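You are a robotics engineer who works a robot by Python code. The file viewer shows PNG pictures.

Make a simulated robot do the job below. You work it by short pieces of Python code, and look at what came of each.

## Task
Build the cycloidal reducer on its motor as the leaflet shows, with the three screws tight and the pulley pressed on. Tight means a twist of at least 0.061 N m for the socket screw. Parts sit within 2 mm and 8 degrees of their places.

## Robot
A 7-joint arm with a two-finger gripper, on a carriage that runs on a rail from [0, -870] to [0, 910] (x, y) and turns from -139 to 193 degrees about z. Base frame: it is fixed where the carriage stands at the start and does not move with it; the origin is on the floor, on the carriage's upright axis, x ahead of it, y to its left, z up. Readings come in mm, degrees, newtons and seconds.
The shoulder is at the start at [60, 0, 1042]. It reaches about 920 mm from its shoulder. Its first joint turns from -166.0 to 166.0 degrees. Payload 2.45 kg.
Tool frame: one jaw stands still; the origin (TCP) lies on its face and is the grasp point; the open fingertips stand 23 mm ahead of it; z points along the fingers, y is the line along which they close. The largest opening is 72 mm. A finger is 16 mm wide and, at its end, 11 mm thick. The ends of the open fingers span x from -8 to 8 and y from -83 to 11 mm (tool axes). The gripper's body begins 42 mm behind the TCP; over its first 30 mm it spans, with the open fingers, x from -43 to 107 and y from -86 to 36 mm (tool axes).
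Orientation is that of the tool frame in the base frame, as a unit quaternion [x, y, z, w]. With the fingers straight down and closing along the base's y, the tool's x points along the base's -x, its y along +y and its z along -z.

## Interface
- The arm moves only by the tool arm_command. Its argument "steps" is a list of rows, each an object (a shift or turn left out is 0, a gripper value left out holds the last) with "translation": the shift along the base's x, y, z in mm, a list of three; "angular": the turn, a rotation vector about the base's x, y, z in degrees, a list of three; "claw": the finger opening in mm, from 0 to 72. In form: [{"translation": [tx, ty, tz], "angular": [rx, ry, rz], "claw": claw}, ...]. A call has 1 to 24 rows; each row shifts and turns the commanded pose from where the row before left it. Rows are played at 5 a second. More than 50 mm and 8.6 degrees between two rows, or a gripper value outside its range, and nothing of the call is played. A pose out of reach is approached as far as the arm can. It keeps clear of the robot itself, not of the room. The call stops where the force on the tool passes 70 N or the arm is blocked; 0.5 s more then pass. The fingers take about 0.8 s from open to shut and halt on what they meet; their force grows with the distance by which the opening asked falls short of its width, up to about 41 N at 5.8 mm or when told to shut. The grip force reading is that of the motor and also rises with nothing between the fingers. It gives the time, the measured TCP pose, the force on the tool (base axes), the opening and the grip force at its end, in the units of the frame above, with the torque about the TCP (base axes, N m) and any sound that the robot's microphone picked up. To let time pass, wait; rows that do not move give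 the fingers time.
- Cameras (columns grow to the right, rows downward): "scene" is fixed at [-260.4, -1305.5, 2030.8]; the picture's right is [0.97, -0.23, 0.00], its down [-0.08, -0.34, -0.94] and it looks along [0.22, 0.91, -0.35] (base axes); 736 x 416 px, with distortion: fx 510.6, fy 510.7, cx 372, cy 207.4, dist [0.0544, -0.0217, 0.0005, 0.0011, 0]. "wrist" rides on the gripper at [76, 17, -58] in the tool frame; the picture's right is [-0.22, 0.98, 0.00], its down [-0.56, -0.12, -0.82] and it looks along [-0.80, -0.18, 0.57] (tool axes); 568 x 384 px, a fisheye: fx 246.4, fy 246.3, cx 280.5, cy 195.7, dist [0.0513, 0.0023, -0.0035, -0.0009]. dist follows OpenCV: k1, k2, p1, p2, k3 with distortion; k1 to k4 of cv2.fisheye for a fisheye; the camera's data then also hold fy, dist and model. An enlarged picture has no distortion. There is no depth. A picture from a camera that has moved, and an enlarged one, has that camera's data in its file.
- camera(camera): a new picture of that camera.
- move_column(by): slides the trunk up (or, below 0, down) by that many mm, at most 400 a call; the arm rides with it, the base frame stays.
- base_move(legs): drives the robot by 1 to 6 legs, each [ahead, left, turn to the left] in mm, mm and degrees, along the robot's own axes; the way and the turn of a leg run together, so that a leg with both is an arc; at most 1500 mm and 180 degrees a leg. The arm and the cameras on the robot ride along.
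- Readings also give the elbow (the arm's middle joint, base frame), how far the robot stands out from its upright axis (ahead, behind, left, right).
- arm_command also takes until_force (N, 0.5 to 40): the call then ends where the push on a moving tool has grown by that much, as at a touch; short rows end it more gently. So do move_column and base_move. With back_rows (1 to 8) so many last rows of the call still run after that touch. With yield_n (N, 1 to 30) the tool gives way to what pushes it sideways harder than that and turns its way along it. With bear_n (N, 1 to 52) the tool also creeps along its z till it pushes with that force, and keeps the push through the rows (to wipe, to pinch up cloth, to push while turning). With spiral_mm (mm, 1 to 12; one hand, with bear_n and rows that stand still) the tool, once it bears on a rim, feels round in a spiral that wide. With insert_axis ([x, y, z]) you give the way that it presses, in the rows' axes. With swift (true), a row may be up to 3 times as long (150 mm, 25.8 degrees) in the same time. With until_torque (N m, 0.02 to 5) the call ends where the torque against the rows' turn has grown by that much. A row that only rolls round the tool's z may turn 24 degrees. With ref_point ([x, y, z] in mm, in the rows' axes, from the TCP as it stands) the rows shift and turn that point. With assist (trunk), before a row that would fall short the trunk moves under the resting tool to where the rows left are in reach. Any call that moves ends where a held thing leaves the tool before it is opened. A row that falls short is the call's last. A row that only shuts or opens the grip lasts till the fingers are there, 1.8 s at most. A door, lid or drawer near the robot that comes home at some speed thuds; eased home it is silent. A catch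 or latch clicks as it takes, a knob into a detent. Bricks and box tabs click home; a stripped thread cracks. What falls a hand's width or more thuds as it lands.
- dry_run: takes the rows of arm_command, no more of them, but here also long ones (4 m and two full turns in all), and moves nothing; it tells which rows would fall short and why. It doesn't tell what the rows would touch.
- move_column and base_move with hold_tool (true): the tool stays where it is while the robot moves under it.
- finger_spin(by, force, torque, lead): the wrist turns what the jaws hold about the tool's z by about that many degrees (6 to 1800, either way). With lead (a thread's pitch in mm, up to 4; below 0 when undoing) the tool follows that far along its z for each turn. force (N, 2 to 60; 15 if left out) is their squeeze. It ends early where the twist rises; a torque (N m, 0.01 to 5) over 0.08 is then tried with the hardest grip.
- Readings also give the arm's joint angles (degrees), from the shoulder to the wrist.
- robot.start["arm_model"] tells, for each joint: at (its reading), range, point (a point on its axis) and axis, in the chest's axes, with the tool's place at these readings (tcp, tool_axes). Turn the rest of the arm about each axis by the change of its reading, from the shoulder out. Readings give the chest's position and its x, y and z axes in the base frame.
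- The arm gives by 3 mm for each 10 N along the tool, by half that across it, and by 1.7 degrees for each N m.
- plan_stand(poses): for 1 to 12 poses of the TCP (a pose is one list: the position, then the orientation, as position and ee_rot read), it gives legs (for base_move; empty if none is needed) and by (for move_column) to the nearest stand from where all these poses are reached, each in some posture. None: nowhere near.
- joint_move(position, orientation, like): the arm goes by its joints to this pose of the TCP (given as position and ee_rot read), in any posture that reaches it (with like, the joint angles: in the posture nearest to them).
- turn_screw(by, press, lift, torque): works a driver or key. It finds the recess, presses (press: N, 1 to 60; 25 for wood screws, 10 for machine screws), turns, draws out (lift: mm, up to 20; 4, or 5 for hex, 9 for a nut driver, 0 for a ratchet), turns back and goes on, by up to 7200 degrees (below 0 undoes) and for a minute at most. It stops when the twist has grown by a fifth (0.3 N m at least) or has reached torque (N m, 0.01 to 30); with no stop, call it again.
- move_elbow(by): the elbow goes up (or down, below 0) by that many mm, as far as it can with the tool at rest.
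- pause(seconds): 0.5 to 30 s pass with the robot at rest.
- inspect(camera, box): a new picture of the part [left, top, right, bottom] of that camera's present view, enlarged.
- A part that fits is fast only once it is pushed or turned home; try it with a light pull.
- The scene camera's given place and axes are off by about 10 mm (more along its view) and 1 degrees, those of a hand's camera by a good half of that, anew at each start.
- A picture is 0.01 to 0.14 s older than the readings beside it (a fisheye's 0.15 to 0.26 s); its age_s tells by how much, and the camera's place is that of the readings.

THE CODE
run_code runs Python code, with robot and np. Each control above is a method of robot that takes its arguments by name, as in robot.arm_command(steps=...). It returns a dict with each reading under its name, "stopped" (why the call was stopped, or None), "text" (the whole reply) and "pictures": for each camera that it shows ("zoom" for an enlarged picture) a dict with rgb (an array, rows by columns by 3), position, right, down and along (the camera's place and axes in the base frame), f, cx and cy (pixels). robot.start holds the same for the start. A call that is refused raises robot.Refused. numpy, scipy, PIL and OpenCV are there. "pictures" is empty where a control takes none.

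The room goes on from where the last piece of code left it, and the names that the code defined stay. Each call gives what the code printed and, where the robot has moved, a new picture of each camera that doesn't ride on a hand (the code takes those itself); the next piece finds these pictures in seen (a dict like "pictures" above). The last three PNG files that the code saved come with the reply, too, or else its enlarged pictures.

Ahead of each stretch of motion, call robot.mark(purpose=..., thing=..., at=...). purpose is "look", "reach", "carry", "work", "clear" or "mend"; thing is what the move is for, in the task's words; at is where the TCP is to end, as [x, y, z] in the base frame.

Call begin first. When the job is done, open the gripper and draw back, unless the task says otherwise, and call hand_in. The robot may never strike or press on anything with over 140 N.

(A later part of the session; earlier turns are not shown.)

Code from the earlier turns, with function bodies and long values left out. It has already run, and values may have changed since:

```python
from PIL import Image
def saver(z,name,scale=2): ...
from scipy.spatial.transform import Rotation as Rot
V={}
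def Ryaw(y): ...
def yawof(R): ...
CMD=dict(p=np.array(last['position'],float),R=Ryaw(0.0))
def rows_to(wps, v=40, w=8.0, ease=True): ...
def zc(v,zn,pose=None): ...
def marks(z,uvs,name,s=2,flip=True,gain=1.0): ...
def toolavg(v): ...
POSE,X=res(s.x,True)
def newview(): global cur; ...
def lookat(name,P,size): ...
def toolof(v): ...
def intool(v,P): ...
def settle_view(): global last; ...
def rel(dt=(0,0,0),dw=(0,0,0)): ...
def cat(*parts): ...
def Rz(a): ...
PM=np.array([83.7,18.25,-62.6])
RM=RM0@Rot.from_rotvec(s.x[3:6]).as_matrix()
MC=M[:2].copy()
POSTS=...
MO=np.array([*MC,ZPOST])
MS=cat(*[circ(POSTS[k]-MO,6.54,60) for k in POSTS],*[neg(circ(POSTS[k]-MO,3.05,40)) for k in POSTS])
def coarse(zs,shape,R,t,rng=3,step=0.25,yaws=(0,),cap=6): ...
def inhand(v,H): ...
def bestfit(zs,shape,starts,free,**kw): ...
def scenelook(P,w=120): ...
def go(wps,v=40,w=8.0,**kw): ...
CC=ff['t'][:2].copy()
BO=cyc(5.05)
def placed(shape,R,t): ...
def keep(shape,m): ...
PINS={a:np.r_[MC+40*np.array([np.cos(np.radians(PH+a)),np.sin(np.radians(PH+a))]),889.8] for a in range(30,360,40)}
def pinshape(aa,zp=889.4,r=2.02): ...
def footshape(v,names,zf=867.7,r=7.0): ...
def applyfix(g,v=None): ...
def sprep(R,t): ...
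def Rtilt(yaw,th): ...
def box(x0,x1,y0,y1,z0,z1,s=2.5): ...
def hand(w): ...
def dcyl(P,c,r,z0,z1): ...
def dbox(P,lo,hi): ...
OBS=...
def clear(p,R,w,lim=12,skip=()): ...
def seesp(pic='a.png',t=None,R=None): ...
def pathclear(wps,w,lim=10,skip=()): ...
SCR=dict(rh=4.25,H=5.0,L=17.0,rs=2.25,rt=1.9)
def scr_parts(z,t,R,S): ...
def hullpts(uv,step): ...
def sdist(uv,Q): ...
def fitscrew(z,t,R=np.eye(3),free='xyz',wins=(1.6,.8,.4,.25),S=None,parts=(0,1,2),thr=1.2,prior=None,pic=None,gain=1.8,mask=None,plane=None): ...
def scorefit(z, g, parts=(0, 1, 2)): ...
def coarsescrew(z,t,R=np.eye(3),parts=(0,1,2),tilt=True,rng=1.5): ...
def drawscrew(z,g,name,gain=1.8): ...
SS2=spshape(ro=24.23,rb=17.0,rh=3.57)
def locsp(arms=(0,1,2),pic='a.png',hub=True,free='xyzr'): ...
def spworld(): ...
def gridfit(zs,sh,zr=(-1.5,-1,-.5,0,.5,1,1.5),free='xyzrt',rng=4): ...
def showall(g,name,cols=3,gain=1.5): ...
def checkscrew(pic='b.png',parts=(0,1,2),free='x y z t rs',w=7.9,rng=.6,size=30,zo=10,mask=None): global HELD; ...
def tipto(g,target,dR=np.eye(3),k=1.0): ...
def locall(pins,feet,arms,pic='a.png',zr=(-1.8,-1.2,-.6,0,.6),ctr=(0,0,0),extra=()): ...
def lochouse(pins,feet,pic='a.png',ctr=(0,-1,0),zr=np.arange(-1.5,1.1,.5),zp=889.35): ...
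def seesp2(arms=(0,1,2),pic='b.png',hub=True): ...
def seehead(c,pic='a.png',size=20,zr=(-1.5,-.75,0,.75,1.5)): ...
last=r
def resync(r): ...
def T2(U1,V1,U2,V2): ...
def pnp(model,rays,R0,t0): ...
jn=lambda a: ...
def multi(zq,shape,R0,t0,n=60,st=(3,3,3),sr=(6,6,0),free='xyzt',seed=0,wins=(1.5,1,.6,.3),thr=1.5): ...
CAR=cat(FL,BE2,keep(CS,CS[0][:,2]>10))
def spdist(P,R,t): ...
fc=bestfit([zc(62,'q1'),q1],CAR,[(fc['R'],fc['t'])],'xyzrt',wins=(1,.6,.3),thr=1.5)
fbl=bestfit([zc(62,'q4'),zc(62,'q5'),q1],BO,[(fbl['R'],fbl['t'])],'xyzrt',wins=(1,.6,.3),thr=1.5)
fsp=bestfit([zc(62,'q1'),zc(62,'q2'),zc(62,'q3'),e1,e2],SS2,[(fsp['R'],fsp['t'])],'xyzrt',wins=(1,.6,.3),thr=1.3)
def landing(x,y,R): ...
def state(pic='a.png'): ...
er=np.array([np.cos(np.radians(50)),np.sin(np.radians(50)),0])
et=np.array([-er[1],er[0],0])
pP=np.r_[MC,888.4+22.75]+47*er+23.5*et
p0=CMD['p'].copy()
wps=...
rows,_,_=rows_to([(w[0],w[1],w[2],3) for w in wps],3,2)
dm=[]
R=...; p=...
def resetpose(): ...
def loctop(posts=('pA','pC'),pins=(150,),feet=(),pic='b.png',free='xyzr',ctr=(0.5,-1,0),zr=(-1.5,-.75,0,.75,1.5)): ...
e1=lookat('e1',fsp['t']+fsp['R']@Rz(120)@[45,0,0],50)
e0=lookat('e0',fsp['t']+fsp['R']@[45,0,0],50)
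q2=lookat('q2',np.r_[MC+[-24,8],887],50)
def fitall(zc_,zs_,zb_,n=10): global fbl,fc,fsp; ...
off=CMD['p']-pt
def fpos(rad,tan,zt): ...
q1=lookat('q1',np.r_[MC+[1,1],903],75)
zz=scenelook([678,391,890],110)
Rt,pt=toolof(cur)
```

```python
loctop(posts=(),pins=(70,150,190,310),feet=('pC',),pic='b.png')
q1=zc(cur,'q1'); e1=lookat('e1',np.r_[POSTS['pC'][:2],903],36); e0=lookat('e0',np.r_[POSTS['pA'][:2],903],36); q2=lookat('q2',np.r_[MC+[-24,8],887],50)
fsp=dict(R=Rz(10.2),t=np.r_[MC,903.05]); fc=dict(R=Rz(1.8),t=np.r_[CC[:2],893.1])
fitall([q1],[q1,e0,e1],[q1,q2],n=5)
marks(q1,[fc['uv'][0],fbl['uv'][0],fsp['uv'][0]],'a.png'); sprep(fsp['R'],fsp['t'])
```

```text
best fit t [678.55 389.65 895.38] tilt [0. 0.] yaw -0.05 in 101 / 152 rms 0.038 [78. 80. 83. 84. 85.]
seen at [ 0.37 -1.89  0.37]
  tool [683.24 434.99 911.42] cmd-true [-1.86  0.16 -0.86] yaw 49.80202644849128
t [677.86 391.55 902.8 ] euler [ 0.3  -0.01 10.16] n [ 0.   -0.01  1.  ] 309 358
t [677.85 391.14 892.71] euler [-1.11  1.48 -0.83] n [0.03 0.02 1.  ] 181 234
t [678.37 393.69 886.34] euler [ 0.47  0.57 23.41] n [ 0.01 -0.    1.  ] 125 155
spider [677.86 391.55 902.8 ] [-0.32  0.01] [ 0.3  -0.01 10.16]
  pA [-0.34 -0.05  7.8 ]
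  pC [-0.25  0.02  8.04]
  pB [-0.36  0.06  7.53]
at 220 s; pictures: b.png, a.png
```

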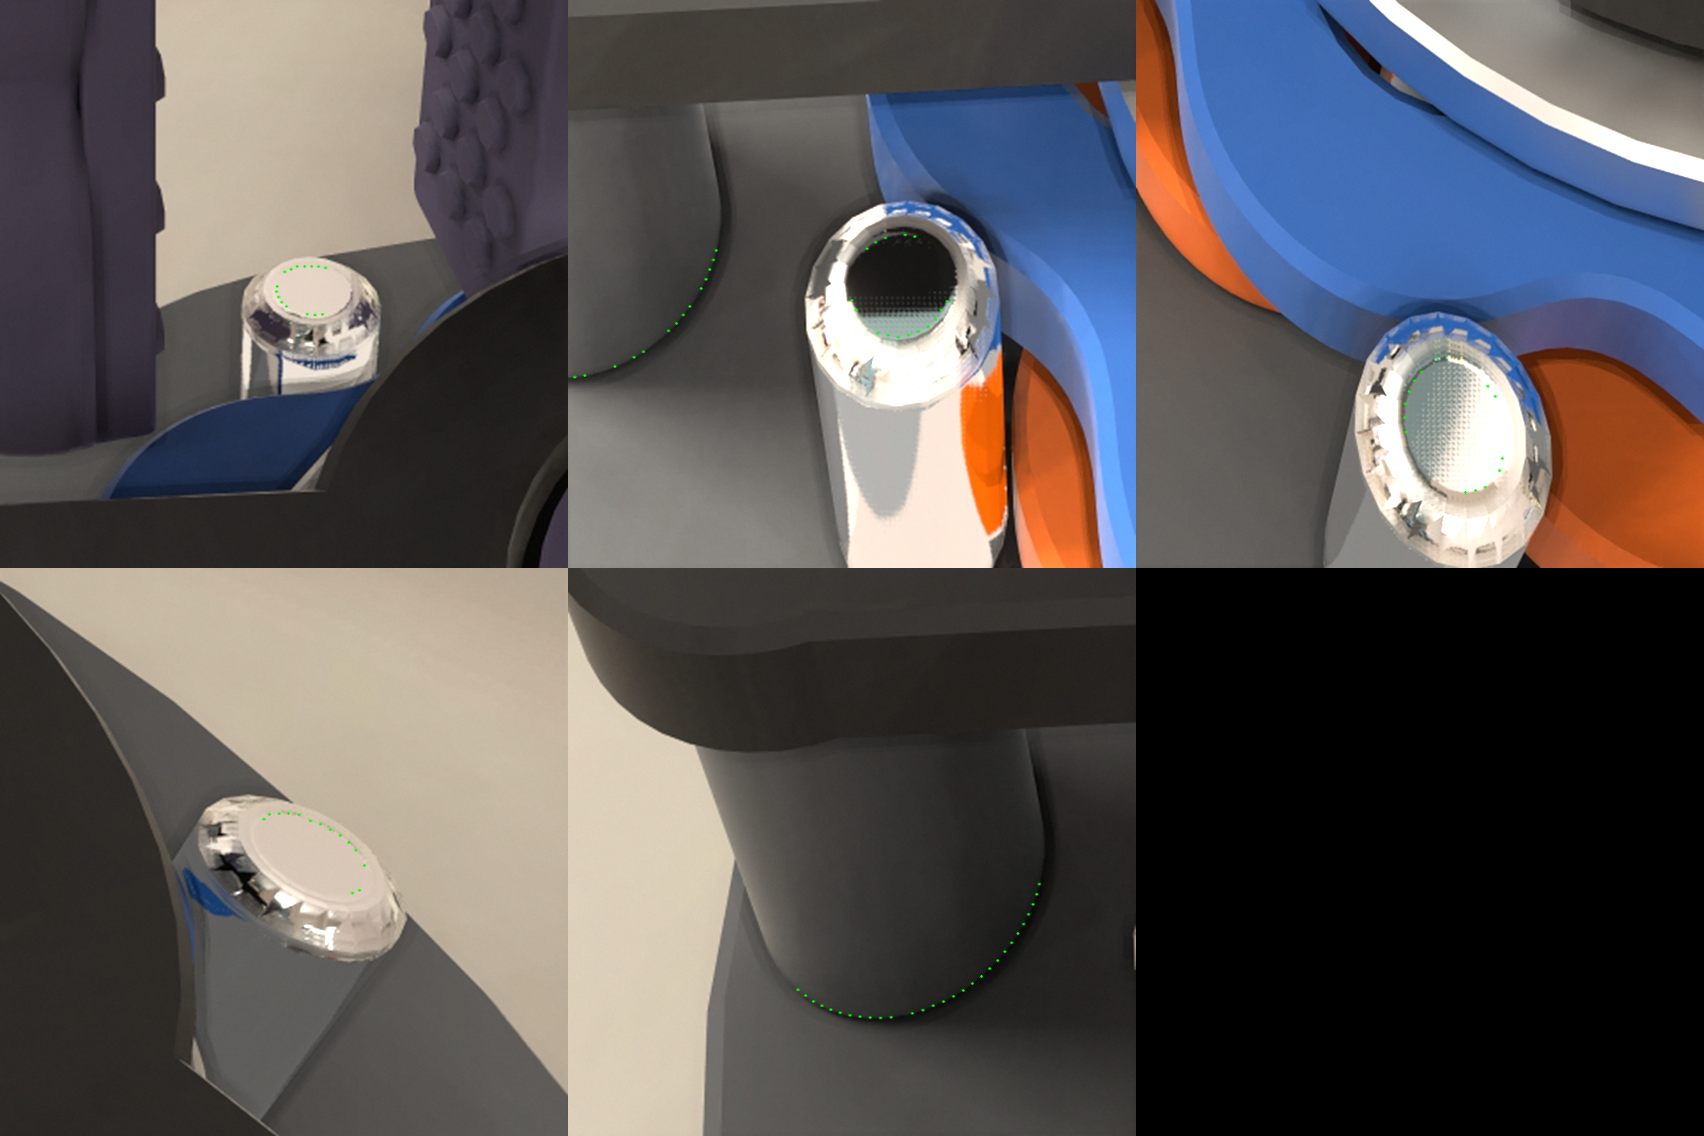

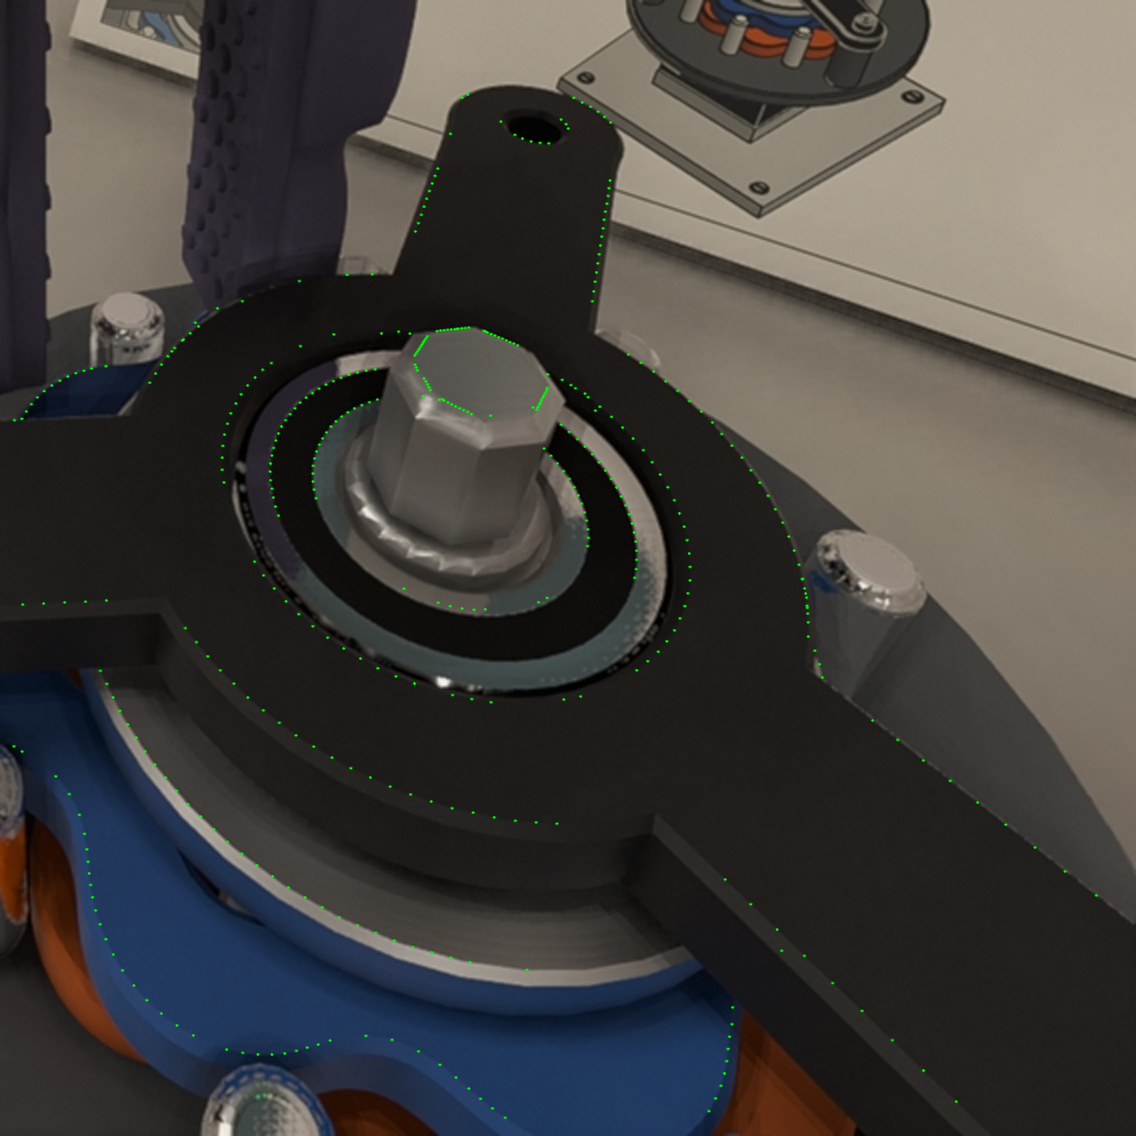

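```python
SPF=(Rz(10.16),np.array([677.86,391.55,903.05]))
OBS['scrB']=lambda P:dcyl(P,POSTS['pB'],4.2,903,911.5)
sB=np.array([590.1,120.6,818.3]); RS=Ryaw(100)
off=np.array([-1.6,0,-0.5])
pg=sB-RS@np.array([0,-6.5,17.3])+off
p0=CMD['p'].copy()
w1=[(p0+3*er+[0,0,1],None,None,3),(p0+4*er+[0,0,16],None,None,15),(p0+4*er+[0,-4,42],None,None,26)]
w2=[(np.array([660,340,958.]),68,16,40),(np.array([610,190,915.]),92,16,45),(pg+[2,14,38],RS,16,35),(pg+[0,0,17],RS,16,14)]
pathclear(w1+w2,18,9); print(robot.dry_run(steps=rows_to(w1+w2,100,25)[0])['text'])
for yw in (120,130,140,150):
    print(yw,robot.dry_run(steps=rows_to([(np.array([728,398,960.]),yw,None,500)],500,200)[0])['text'])
```

```text
('f1', 'core') (-1.9, array([682., 436., 911.]))
('f2', 'core') (-1.9, array([682., 436., 911.]))
('f2', 'hub') (4.0, array([682., 436., 911.]))
('f2', 'pA') (7.5, array([682., 436., 911.]))
every row is in reach
120 every row is in reach
130 every row is in reach
140 every row is in reach
150 every row is in reach
at 220 s; pictures: scene
```

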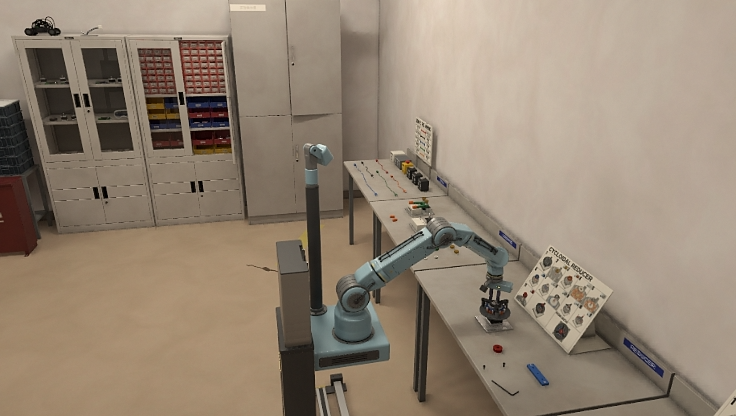

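```python
robot.mark(purpose='clear',thing='output carrier',at=[float(x) for x in w1[-1][0]])
go(w1)
robot.mark(purpose='reach',thing='second socket screw',at=[float(x) for x in pg])
go(w2)
settle_view()
SCR['rs']=2.35
def seescrew(t,pic='a.png',rng=3.0,free='xyz',tilt=False,prior=(3,3,1.5,1)):
    z=lookat('scr',np.array(t)-[0,0,7],32)
    g1=coarsescrew(z,np.array(t,float),tilt=tilt,rng=rng)
    g=fitscrew(z,g1['t'],g1['R'],free=free,wins=(.6,.4,.25),prior=prior)
    print(' top in tool',intool(cur,g['t']))
    if pic: drawscrew(z,g,pic)
    return g
g=seescrew(sB)
```

```text
t 221.1 pos [684.0, 433.0, 954.2] rot [-0.421, 0.907, 0.003, 0.001] F [0.7, -0.1, -0.3] T [-0.03, 0.03, -0.02] w 18.1 g 0.1 
  J [-0.6, 50.1, 10.5, 72.8, -27.8, 68.1, -55.9] stopped None
   ["joints allow a turn about the tool's z of: [320.0, -130.0]"]
  cmd [683.96 434.22 952.55] read-cmd [ 0.04 -1.22  1.65]
t 223.8 pos [583.1, 120.6, 852.3] rot [0.766, -0.643, -0.001, -0.002] F [-0.9, -0.6, 0.7] T [0.02, -0.01, 0.0] w 16.2 g 0.1 
  J [37.5, 53.9, 20.1, 89.0, -37.2, 48.6, -118.9] stopped None
   ["joints allow a turn about the tool's z of: [360.0, -70.0]"]
  cmd [582.1  119.47 852.1 ] read-cmd [1.   1.13 0.2 ]
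view 68 read [583.1 120.9 852.7] cam [587.24 119.   852.89] cmd [582.1  119.47 852.1 ] rot-cmd [ 0.25 -0.06 -0.18] [ 0.15  0.11 -0.14]
screw top [590.56 119.97 818.08] tilt [0. 0.] {'rh': 4.03, 'H': 5.12, 'L': 17.24, 'rs': 2.35, 'rt': 1.75} in 83 / 83 rms 0.025
 top in tool [ 1.02 -5.31 34.71]
at 224 s; pictures: scene, a.png
```

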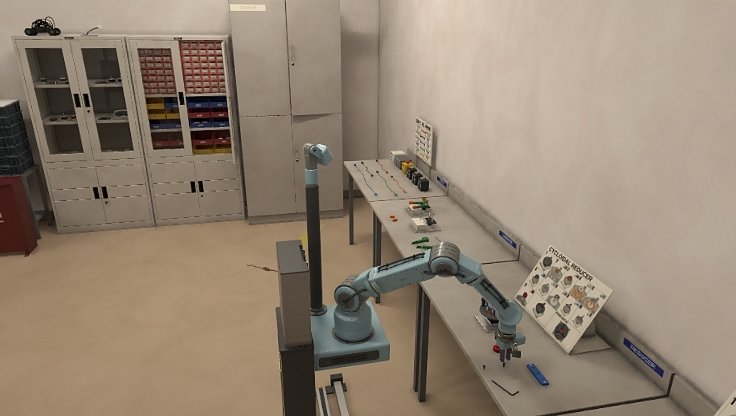

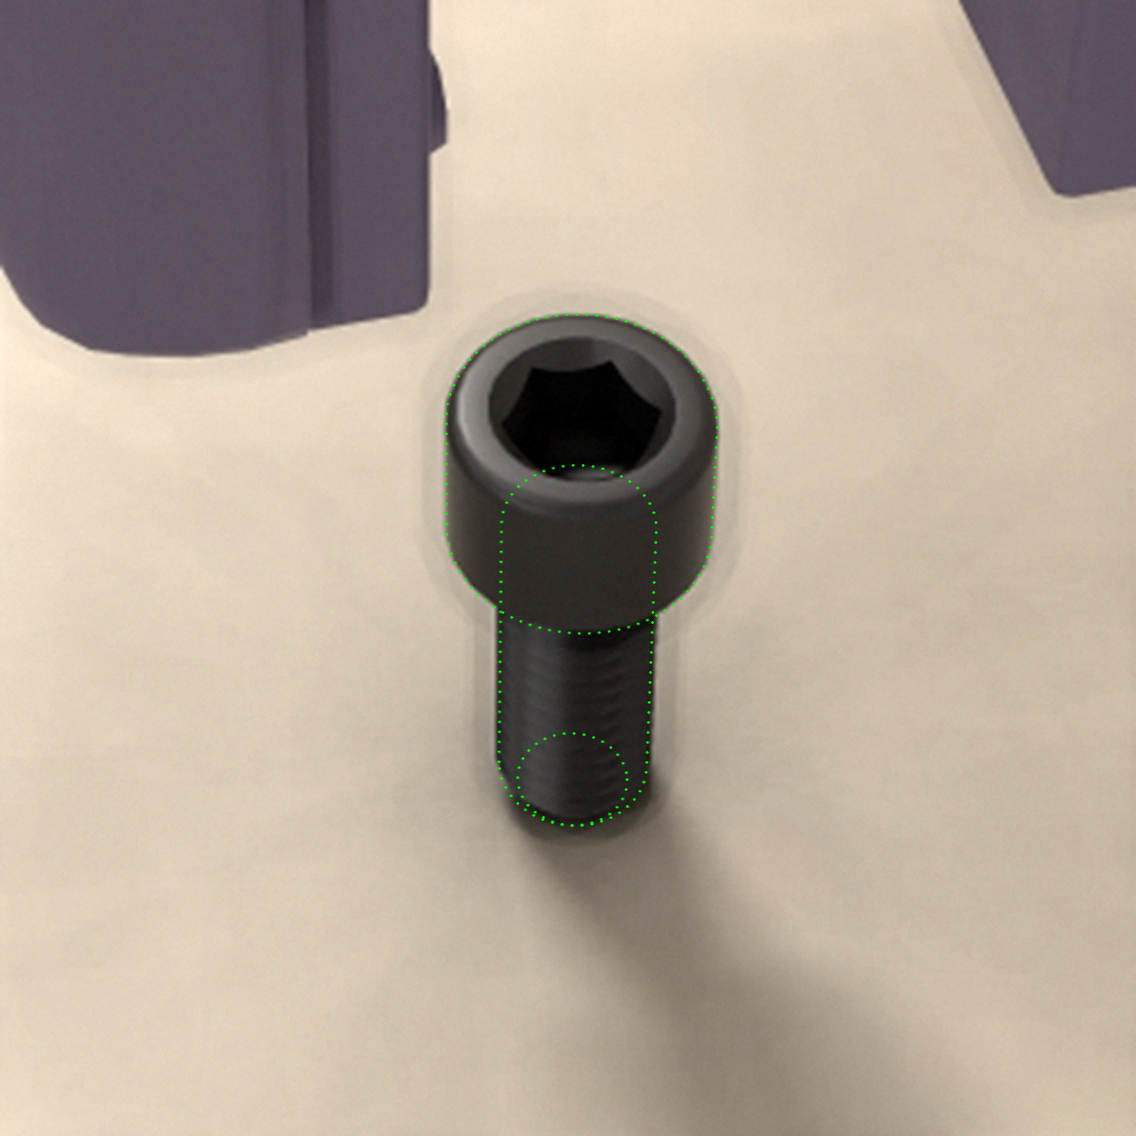

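```python
it=intool(cur,g['t']); d=it-np.array([0,-6.3,17.3])
go([(rel([d[0],d[1],9]),None,None,9),(rel(d),None,None,4.5)],until_force=3)
settle_view(); g=seescrew(g['t'],rng=2.1)
```

```text
t 225.5 pos [582.5, 116.3, 835.5] rot [0.766, -0.643, -0.001, -0.002] F [0.4, -0.4, -0.2] T [0.04, 0.01, -0.03] w 16.2 g 0.0 
  J [37.4, 55.5, 19.6, 89.0, -37.4, 46.7, -118.0] stopped None
   ["joints allow a turn about the tool's z of: [360.0, -70.0]"]
  cmd [581.3  118.29 834.69] read-cmd [ 1.2  -1.99  0.81]
view 69 read [582.5 116.2 835.8] cam [586.23 116.56 836.55] cmd [581.3  118.29 834.69] rot-cmd [ 0.25 -0.06 -0.18] [ 0.12  0.09 -0.11]
screw top [591.08 119.17 818.44] tilt [0. 0.] {'rh': 4.03, 'H': 5.12, 'L': 17.24, 'rs': 2.35, 'rt': 1.75} in 79 / 81 rms 0.027
 top in tool [-1.54 -7.08 17.74]
at 226 s; pictures: scene, a.png
```

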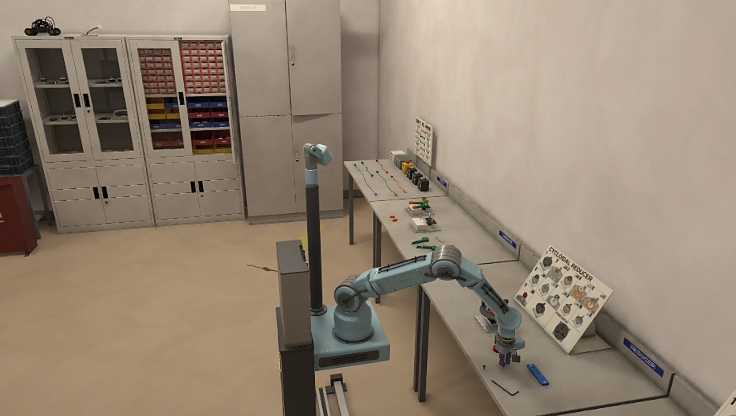

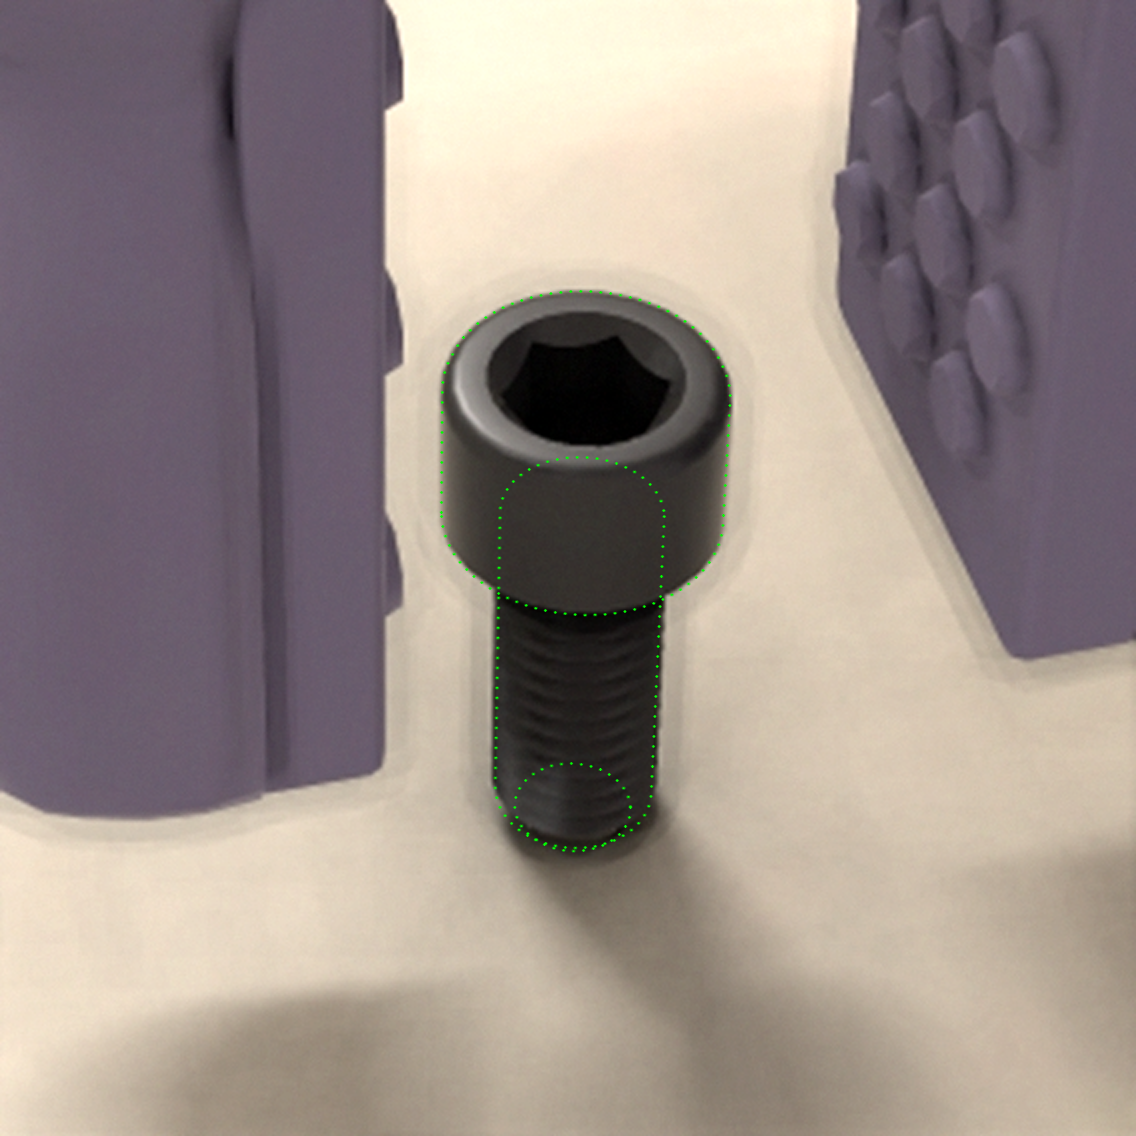

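```python
p1=rel((-1.0,-2.3,0.2))
go([(p1,None,12,1.5),(p1,None,12)])
settle_view(); g=seescrew(g['t'],rng=1.8,pic=None)
it=intool(cur,g['t']); print(it)
if -5.4<it[1]<-3.7:
    go([(CMD['p'],None,8.5),(CMD['p'],None,3.0),(CMD['p'],None,3.0)])
    settle_view()
    HELD=(toolof(cur)[0].T,np.array([it[0],-3.95,it[2]])); g=checkscrew(rng=.9,zo=8)
```

```text
t 226.7 pos [583.8, 119.0, 836.0] rot [0.765, -0.644, -0.001, -0.002] F [0.4, -0.3, 0.1] T [0.0, 0.04, -0.01] w 11.9 g 0.1 
  J [37.2, 55.6, 19.6, 88.8, -37.4, 46.9, -118.0] stopped None
   ["joints allow a turn about the tool's z of: [360.0, -70.0]"]
  cmd [583.39 119.68 834.49] read-cmd [ 0.41 -0.68  1.51]
view 70 read [583.7 118.9 835.9] cam [586.78 116.5  836.44] cmd [583.39 119.68 834.49] rot-cmd [ 0.25 -0.06 -0.18] [-0.04  0.08 -0.21]
screw top [590.66 119.26 818.29] tilt [0. 0.] {'rh': 4.03, 'H': 5.12, 'L': 17.24, 'rs': 2.35, 'rt': 1.75} in 74 / 81 rms 0.029
 top in tool [-0.58 -5.6  17.88]
[-0.58 -5.6  17.88]
at 227 s; pictures: scene, 753_zoom.png
```

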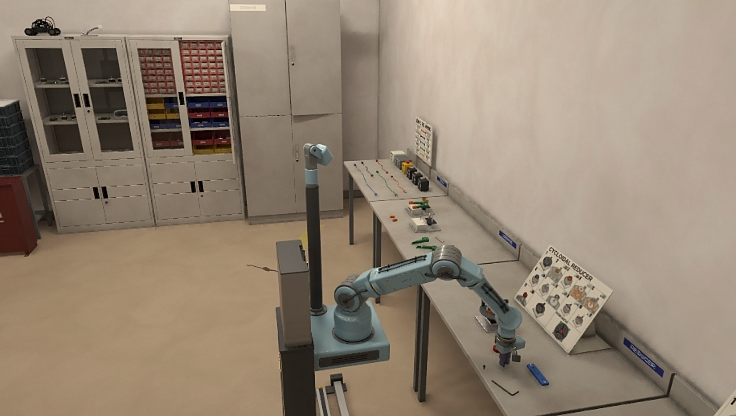

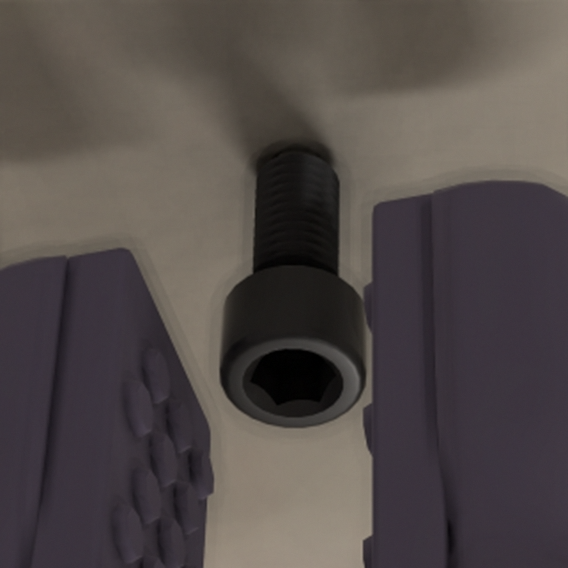

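```python
p1=rel((-0.2,-1.2,0.3))
go([(p1,None,12),(p1,None,8.5),(p1,None,3.0),(p1,None,3.0)])
settle_view()
HELD=(toolof(cur)[0].T,np.array([-0.4,-3.95,17.6])); g=checkscrew(rng=1.2,zo=8)
```

```text
t 228.3 pos [584.8, 120.1, 834.9] rot [0.765, -0.644, -0.001, -0.002] F [0.0, 0.1, 0.6] T [0.01, -0.02, 0.02] w 8.1 g 28.9 
  J [37.1, 55.8, 19.6, 88.6, -37.4, 46.9, -117.9] stopped None
   ['mean force: [-0.21, 0.17, 0.03]', "joints allow a turn about the tool's z of: [360.0, -70.0]"]
  cmd [584.54 120.08 834.19] read-cmd [0.26 0.02 0.71]
view 71 read [584.8 120.1 835. ] cam [587.11 117.61 836.01] cmd [584.54 120.08 834.19] rot-cmd [ 0.25 -0.06 -0.18] [ 0.17  0.2  -0.17]
screw top [589.61 120.33 818.1 ] tilt [-1.11  0.22] {'rh': 4.03, 'H': 5.12, 'L': 17.24, 'rs': 2.44, 'rt': 1.75} in 57 / 61 rms 0.032
 head c [-0.7  -3.85 19.9 ] tip [-0.38 -3.76 34.4 ]
at 229 s; pictures: scene, b.png
```

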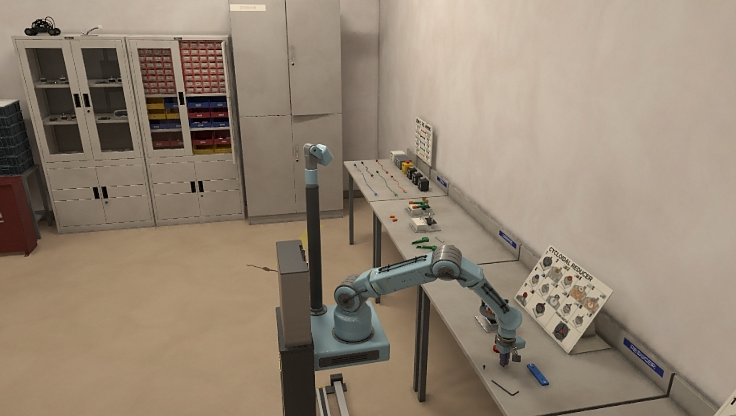

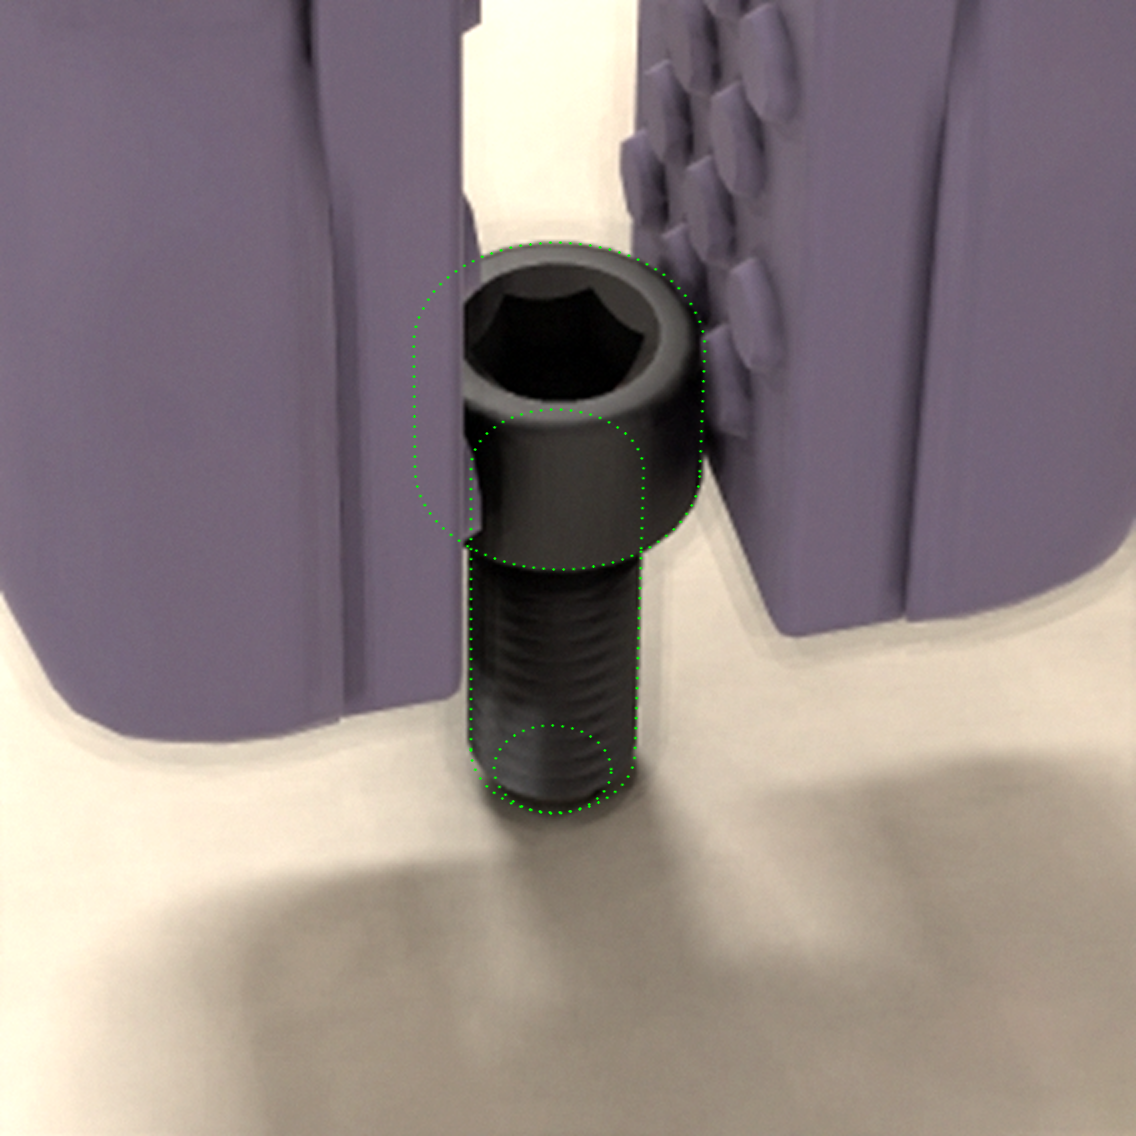

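```python
HELD=(Rot.from_matrix(HELD[0]).as_matrix(),HELD[1])
HOLES={k:np.r_[POSTS[k][:2],903.05] for k in POSTS}
RA=Ryaw(130); tipT=np.array([-0.5,-3.9,34.4]); off=np.array([-1.4,-0.3,-0.6])
pA_=HOLES['pA']-RA@tipT+off
robot.mark(purpose='carry',thing='second socket screw to its hole in the bracket',at=[float(x) for x in pA_-[0,0,8.5]])
p0=CMD['p'].copy()
wps=[(p0+[0,0,8],None,None,8),(p0+[8,16,45],103,None,30),(np.array([690,280,940.]),120,None,45),(pA_+[-4,-36,20],128,None,35),(pA_+[0,-5,12],RA,None,18),(pA_+[0,0,4.5],RA,None,5)]
pathclear(wps,8,12)
go(wps); settle_view()
Image.fromarray(V[cur]['raw']['rgb'][::-1,::-1]).resize((1136,768),Image.LANCZOS).save('c.png')
```

```text
t 232.1 pos [728.7, 397.7, 941.2] rot [0.906, -0.423, 0.002, 0.001] F [-0.7, 0.4, 0.4] T [-0.02, 0.0, 0.01] w 8.1 g 29.2 
  J [8.0, 59.1, 25.3, 59.2, -46.0, 78.1, -136.0] stopped None
   ["joints allow a turn about the tool's z of: [360.0, -40.0]"]
  cmd [728.27 398.11 941.35] read-cmd [ 0.43 -0.41 -0.15]
view 72 read [728.6 397.5 941.5] cam [733.08 397.29 941.96] cmd [728.27 398.11 941.35] rot-cmd [-0.15 -0.31 -0.05] [-0.31 -0.3  -0.18]
at 233 s; pictures: scene, c.png
```

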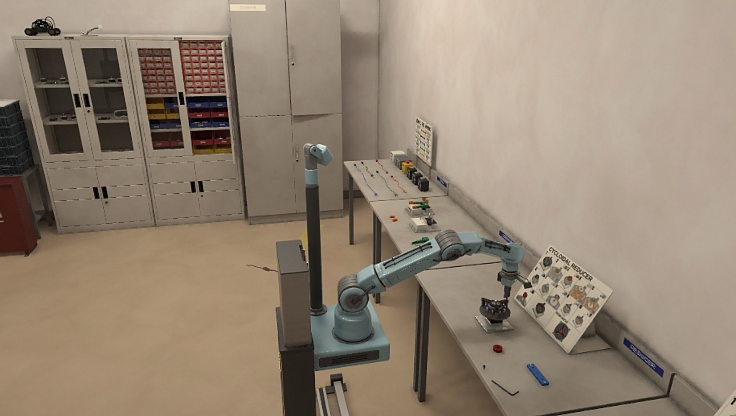

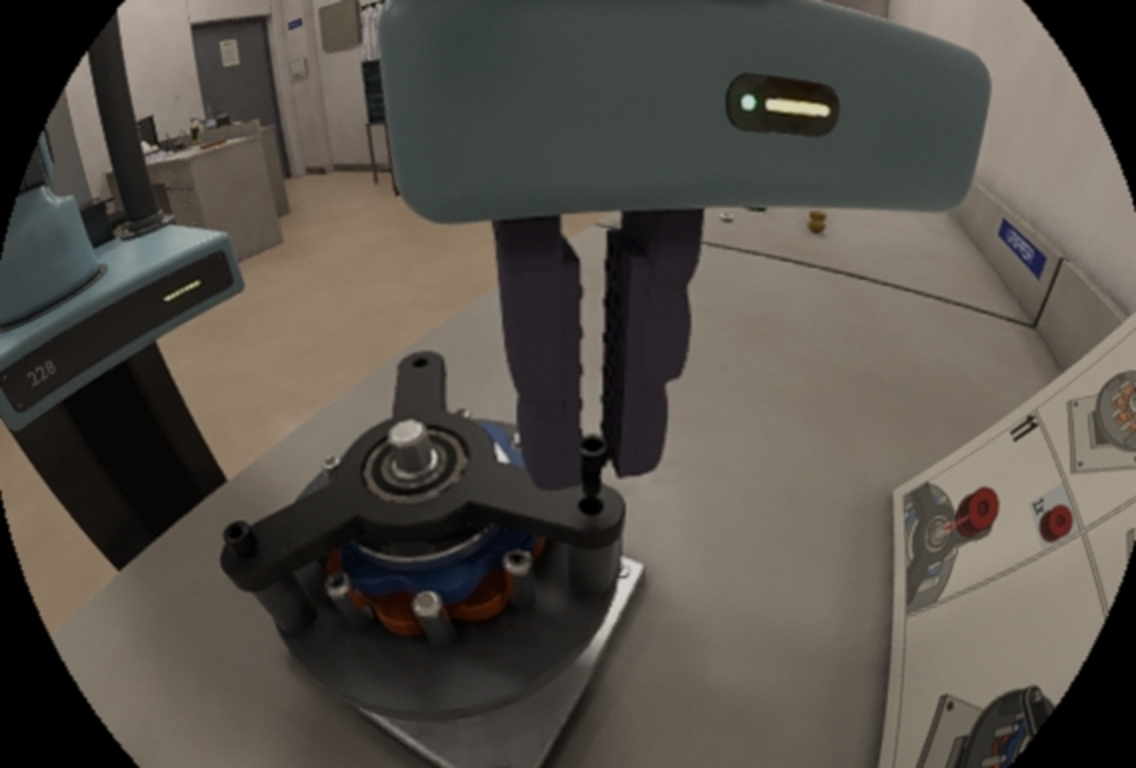

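```python
g2=lochouse((270,310,350),('pA','pB'),ctr=np.array([1,-1,0]),pic=None)
g3=seesp2((0,1,2),pic='a.png')
SCR['rs']=2.44
g=checkscrew(rng=.6,zo=11); tip=g['t']-g['R'][:,2]*17; print('tip-post',tip-HOLES['pA'],'head-post',g['t']-HOLES['pA'])
```

```text
best fit t [679.64 389.93 894.58] tilt [0.02 0.02] yaw 0.16 in 104 / 169 rms 0.052 [76. 75. 74. 72. 78. 78.]
seen at [ 1.46 -1.61 -0.43]
  tool [729.39 398.87 942.17] cmd-true [-1.12 -0.76 -0.82] yaw 129.72390050948684
best fit t [678.29 391.51 903.17] tilt [0. 0.] yaw 9.91 in 361 / 396 rms 0.044 [287. 286. 287.]
spider [678.29 391.51 903.17] [ 0.11 -0.02] [0.   0.   9.91]
  pA [ 0.13 -0.32  8.16]
  pC [0.36 0.14 8.16]
  pB [-0.16  0.1   8.16]
screw top [731.93 401.9  924.72] tilt [-1.82 -0.73] {'rh': 4.03, 'H': 5.12, 'L': 17.24, 'rs': 2.45, 'rt': 1.75} in 74 / 76 rms 0.037
 head c [-0.76 -3.85 19.95] tip [-0.37 -3.8  34.44]
tip-post [-0.07  0.14  4.68] head-post [-0.41  0.6  21.67]
at 233 s; pictures: a.png, b.png
```

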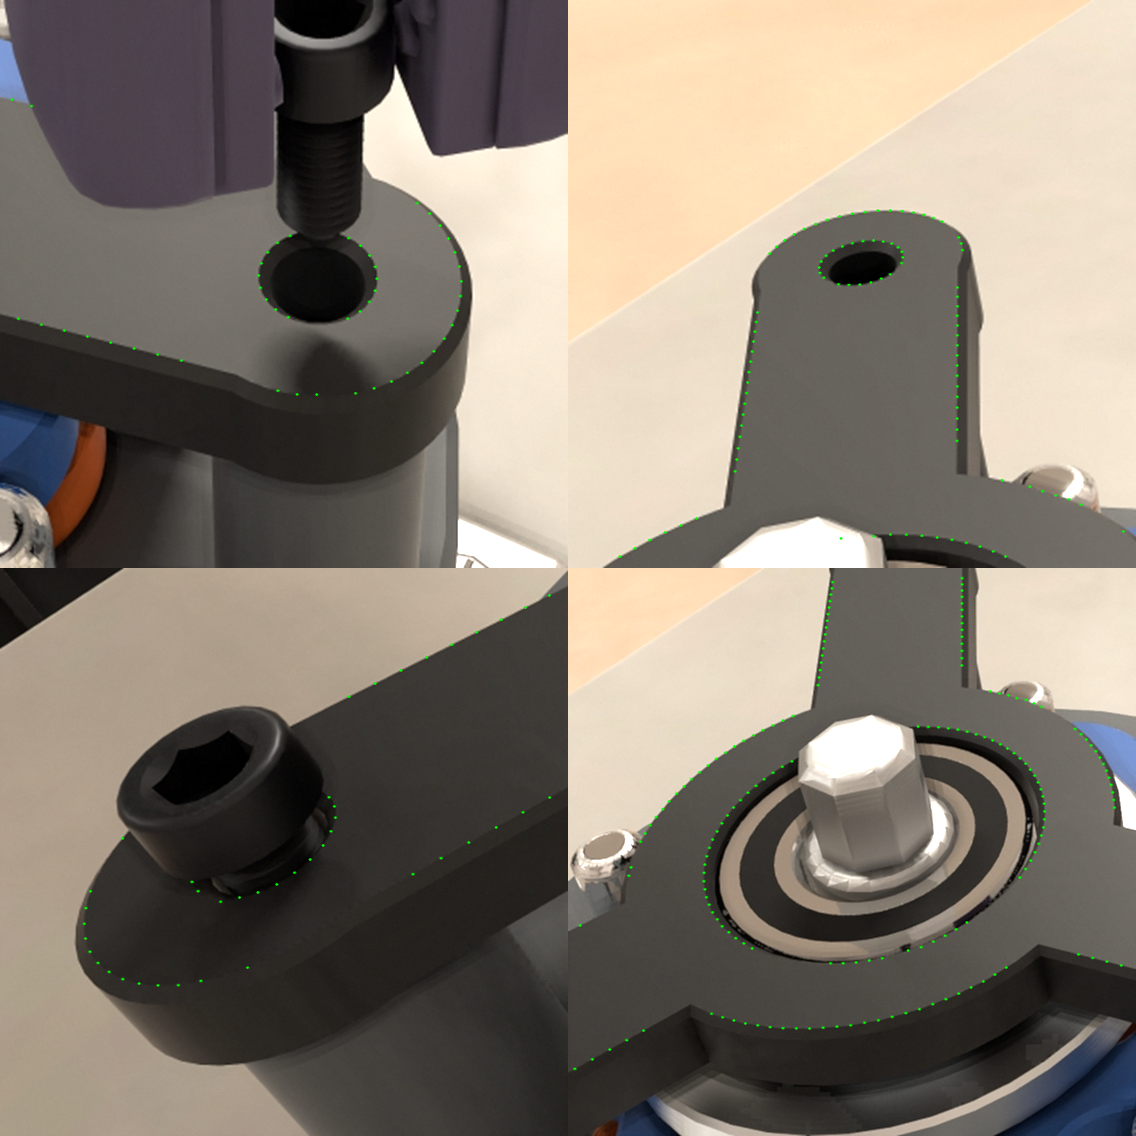

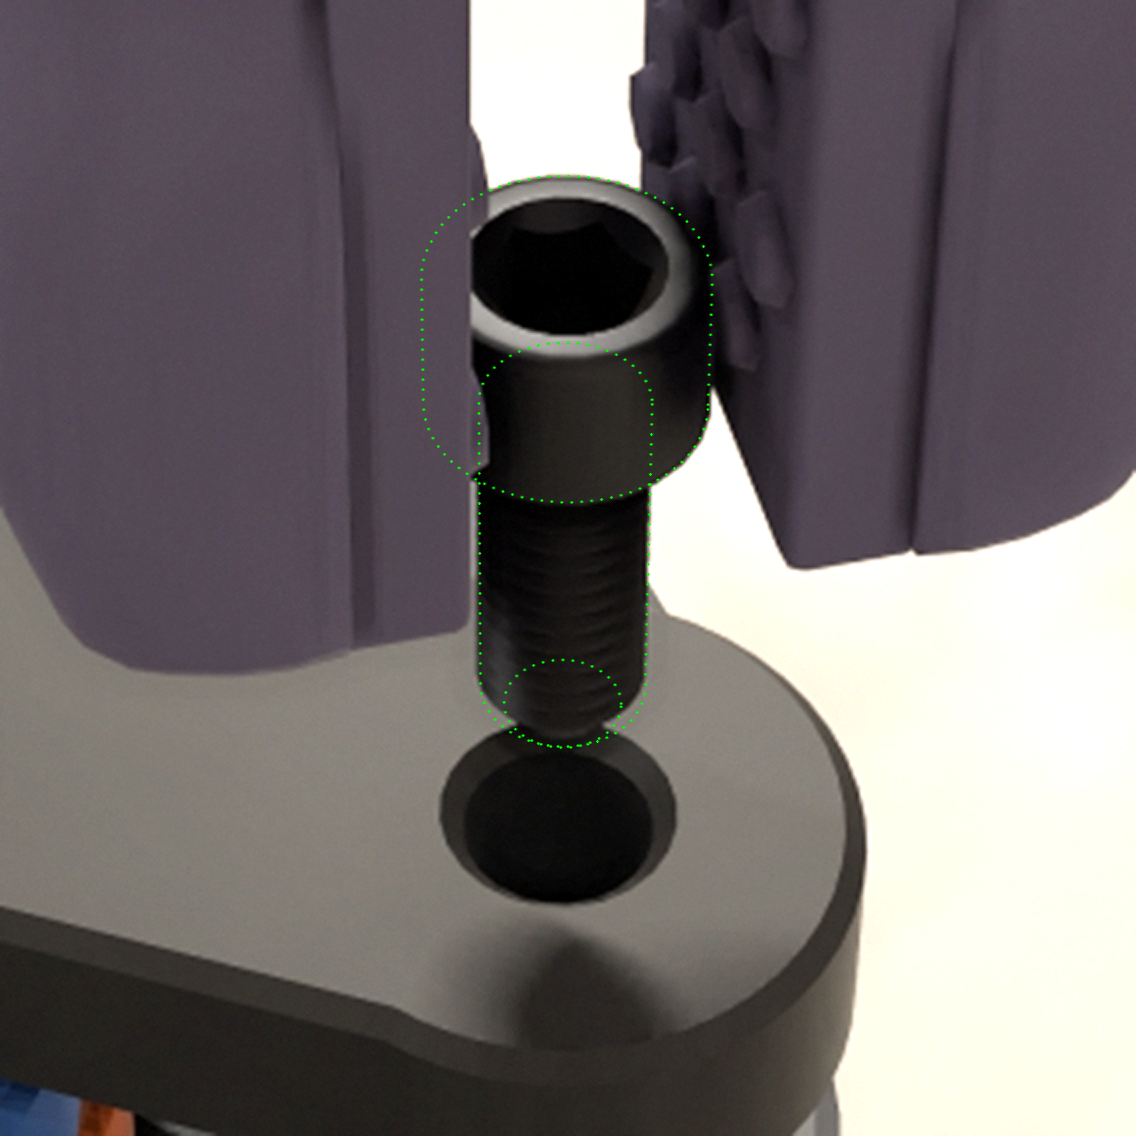

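```python
SPF=(g3['R'].copy(),np.r_[g3['t'][:2],903.05])
go([(CMD['p']+[0.15,-0.3,-13.8],None,None,1.8)],until_force=3)
settle_view()
g2=lochouse((270,310,350),('pA','pB'),ctr=np.array([1,-1,0]),pic=None)
R,t=inhand(cur,HELD); print('held top - post',t-POSTS['pA'],'tip',t-R[:,2]*17-POSTS['pA'])
hp=seehead(np.r_[POSTS['pA'][:2],911.5])
```

```text
t 234.5 pos [729.5, 398.6, 928.5] rot [0.906, -0.423, 0.002, 0.001] F [0.0, -0.6, 0.0] T [0.0, -0.04, 0.01] w 8.1 g 29.3 
  J [8.0, 60.0, 25.3, 59.6, -45.9, 76.5, -135.1] stopped None
   ["joints allow a turn about the tool's z of: [360.0, -40.0]"]
  cmd [728.42 397.81 927.55] read-cmd [1.08 0.79 0.95]
view 73 read [729.2 397.8 927.9] cam [733.93 396.52 927.34] cmd [728.42 397.81 927.55] rot-cmd [-0.2  -0.16 -0.05] [-0.23 -0.15 -0.27]
best fit t [680.4  389.19 894.4 ] tilt [-0.13 -0.19] yaw -0.11 in 108 / 164 rms 0.049 [75. 64. 76. 83. 76. 75.]
seen at [ 2.22 -2.35 -0.61]
  tool [729.44 399.53 928.08] cmd-true [-1.02 -1.72 -0.53] yaw 129.94633865075647
held top - post [-0.48  1.32 15.62] tip [-0.24  0.91 -1.38]
head top [732.45 401.35 911.68] off axis [0.11 0.05] r 2.76 frac 0.96 in tool [ 0.53 -3.5  16.4 ]
at 235 s; pictures: scene, a.png
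```

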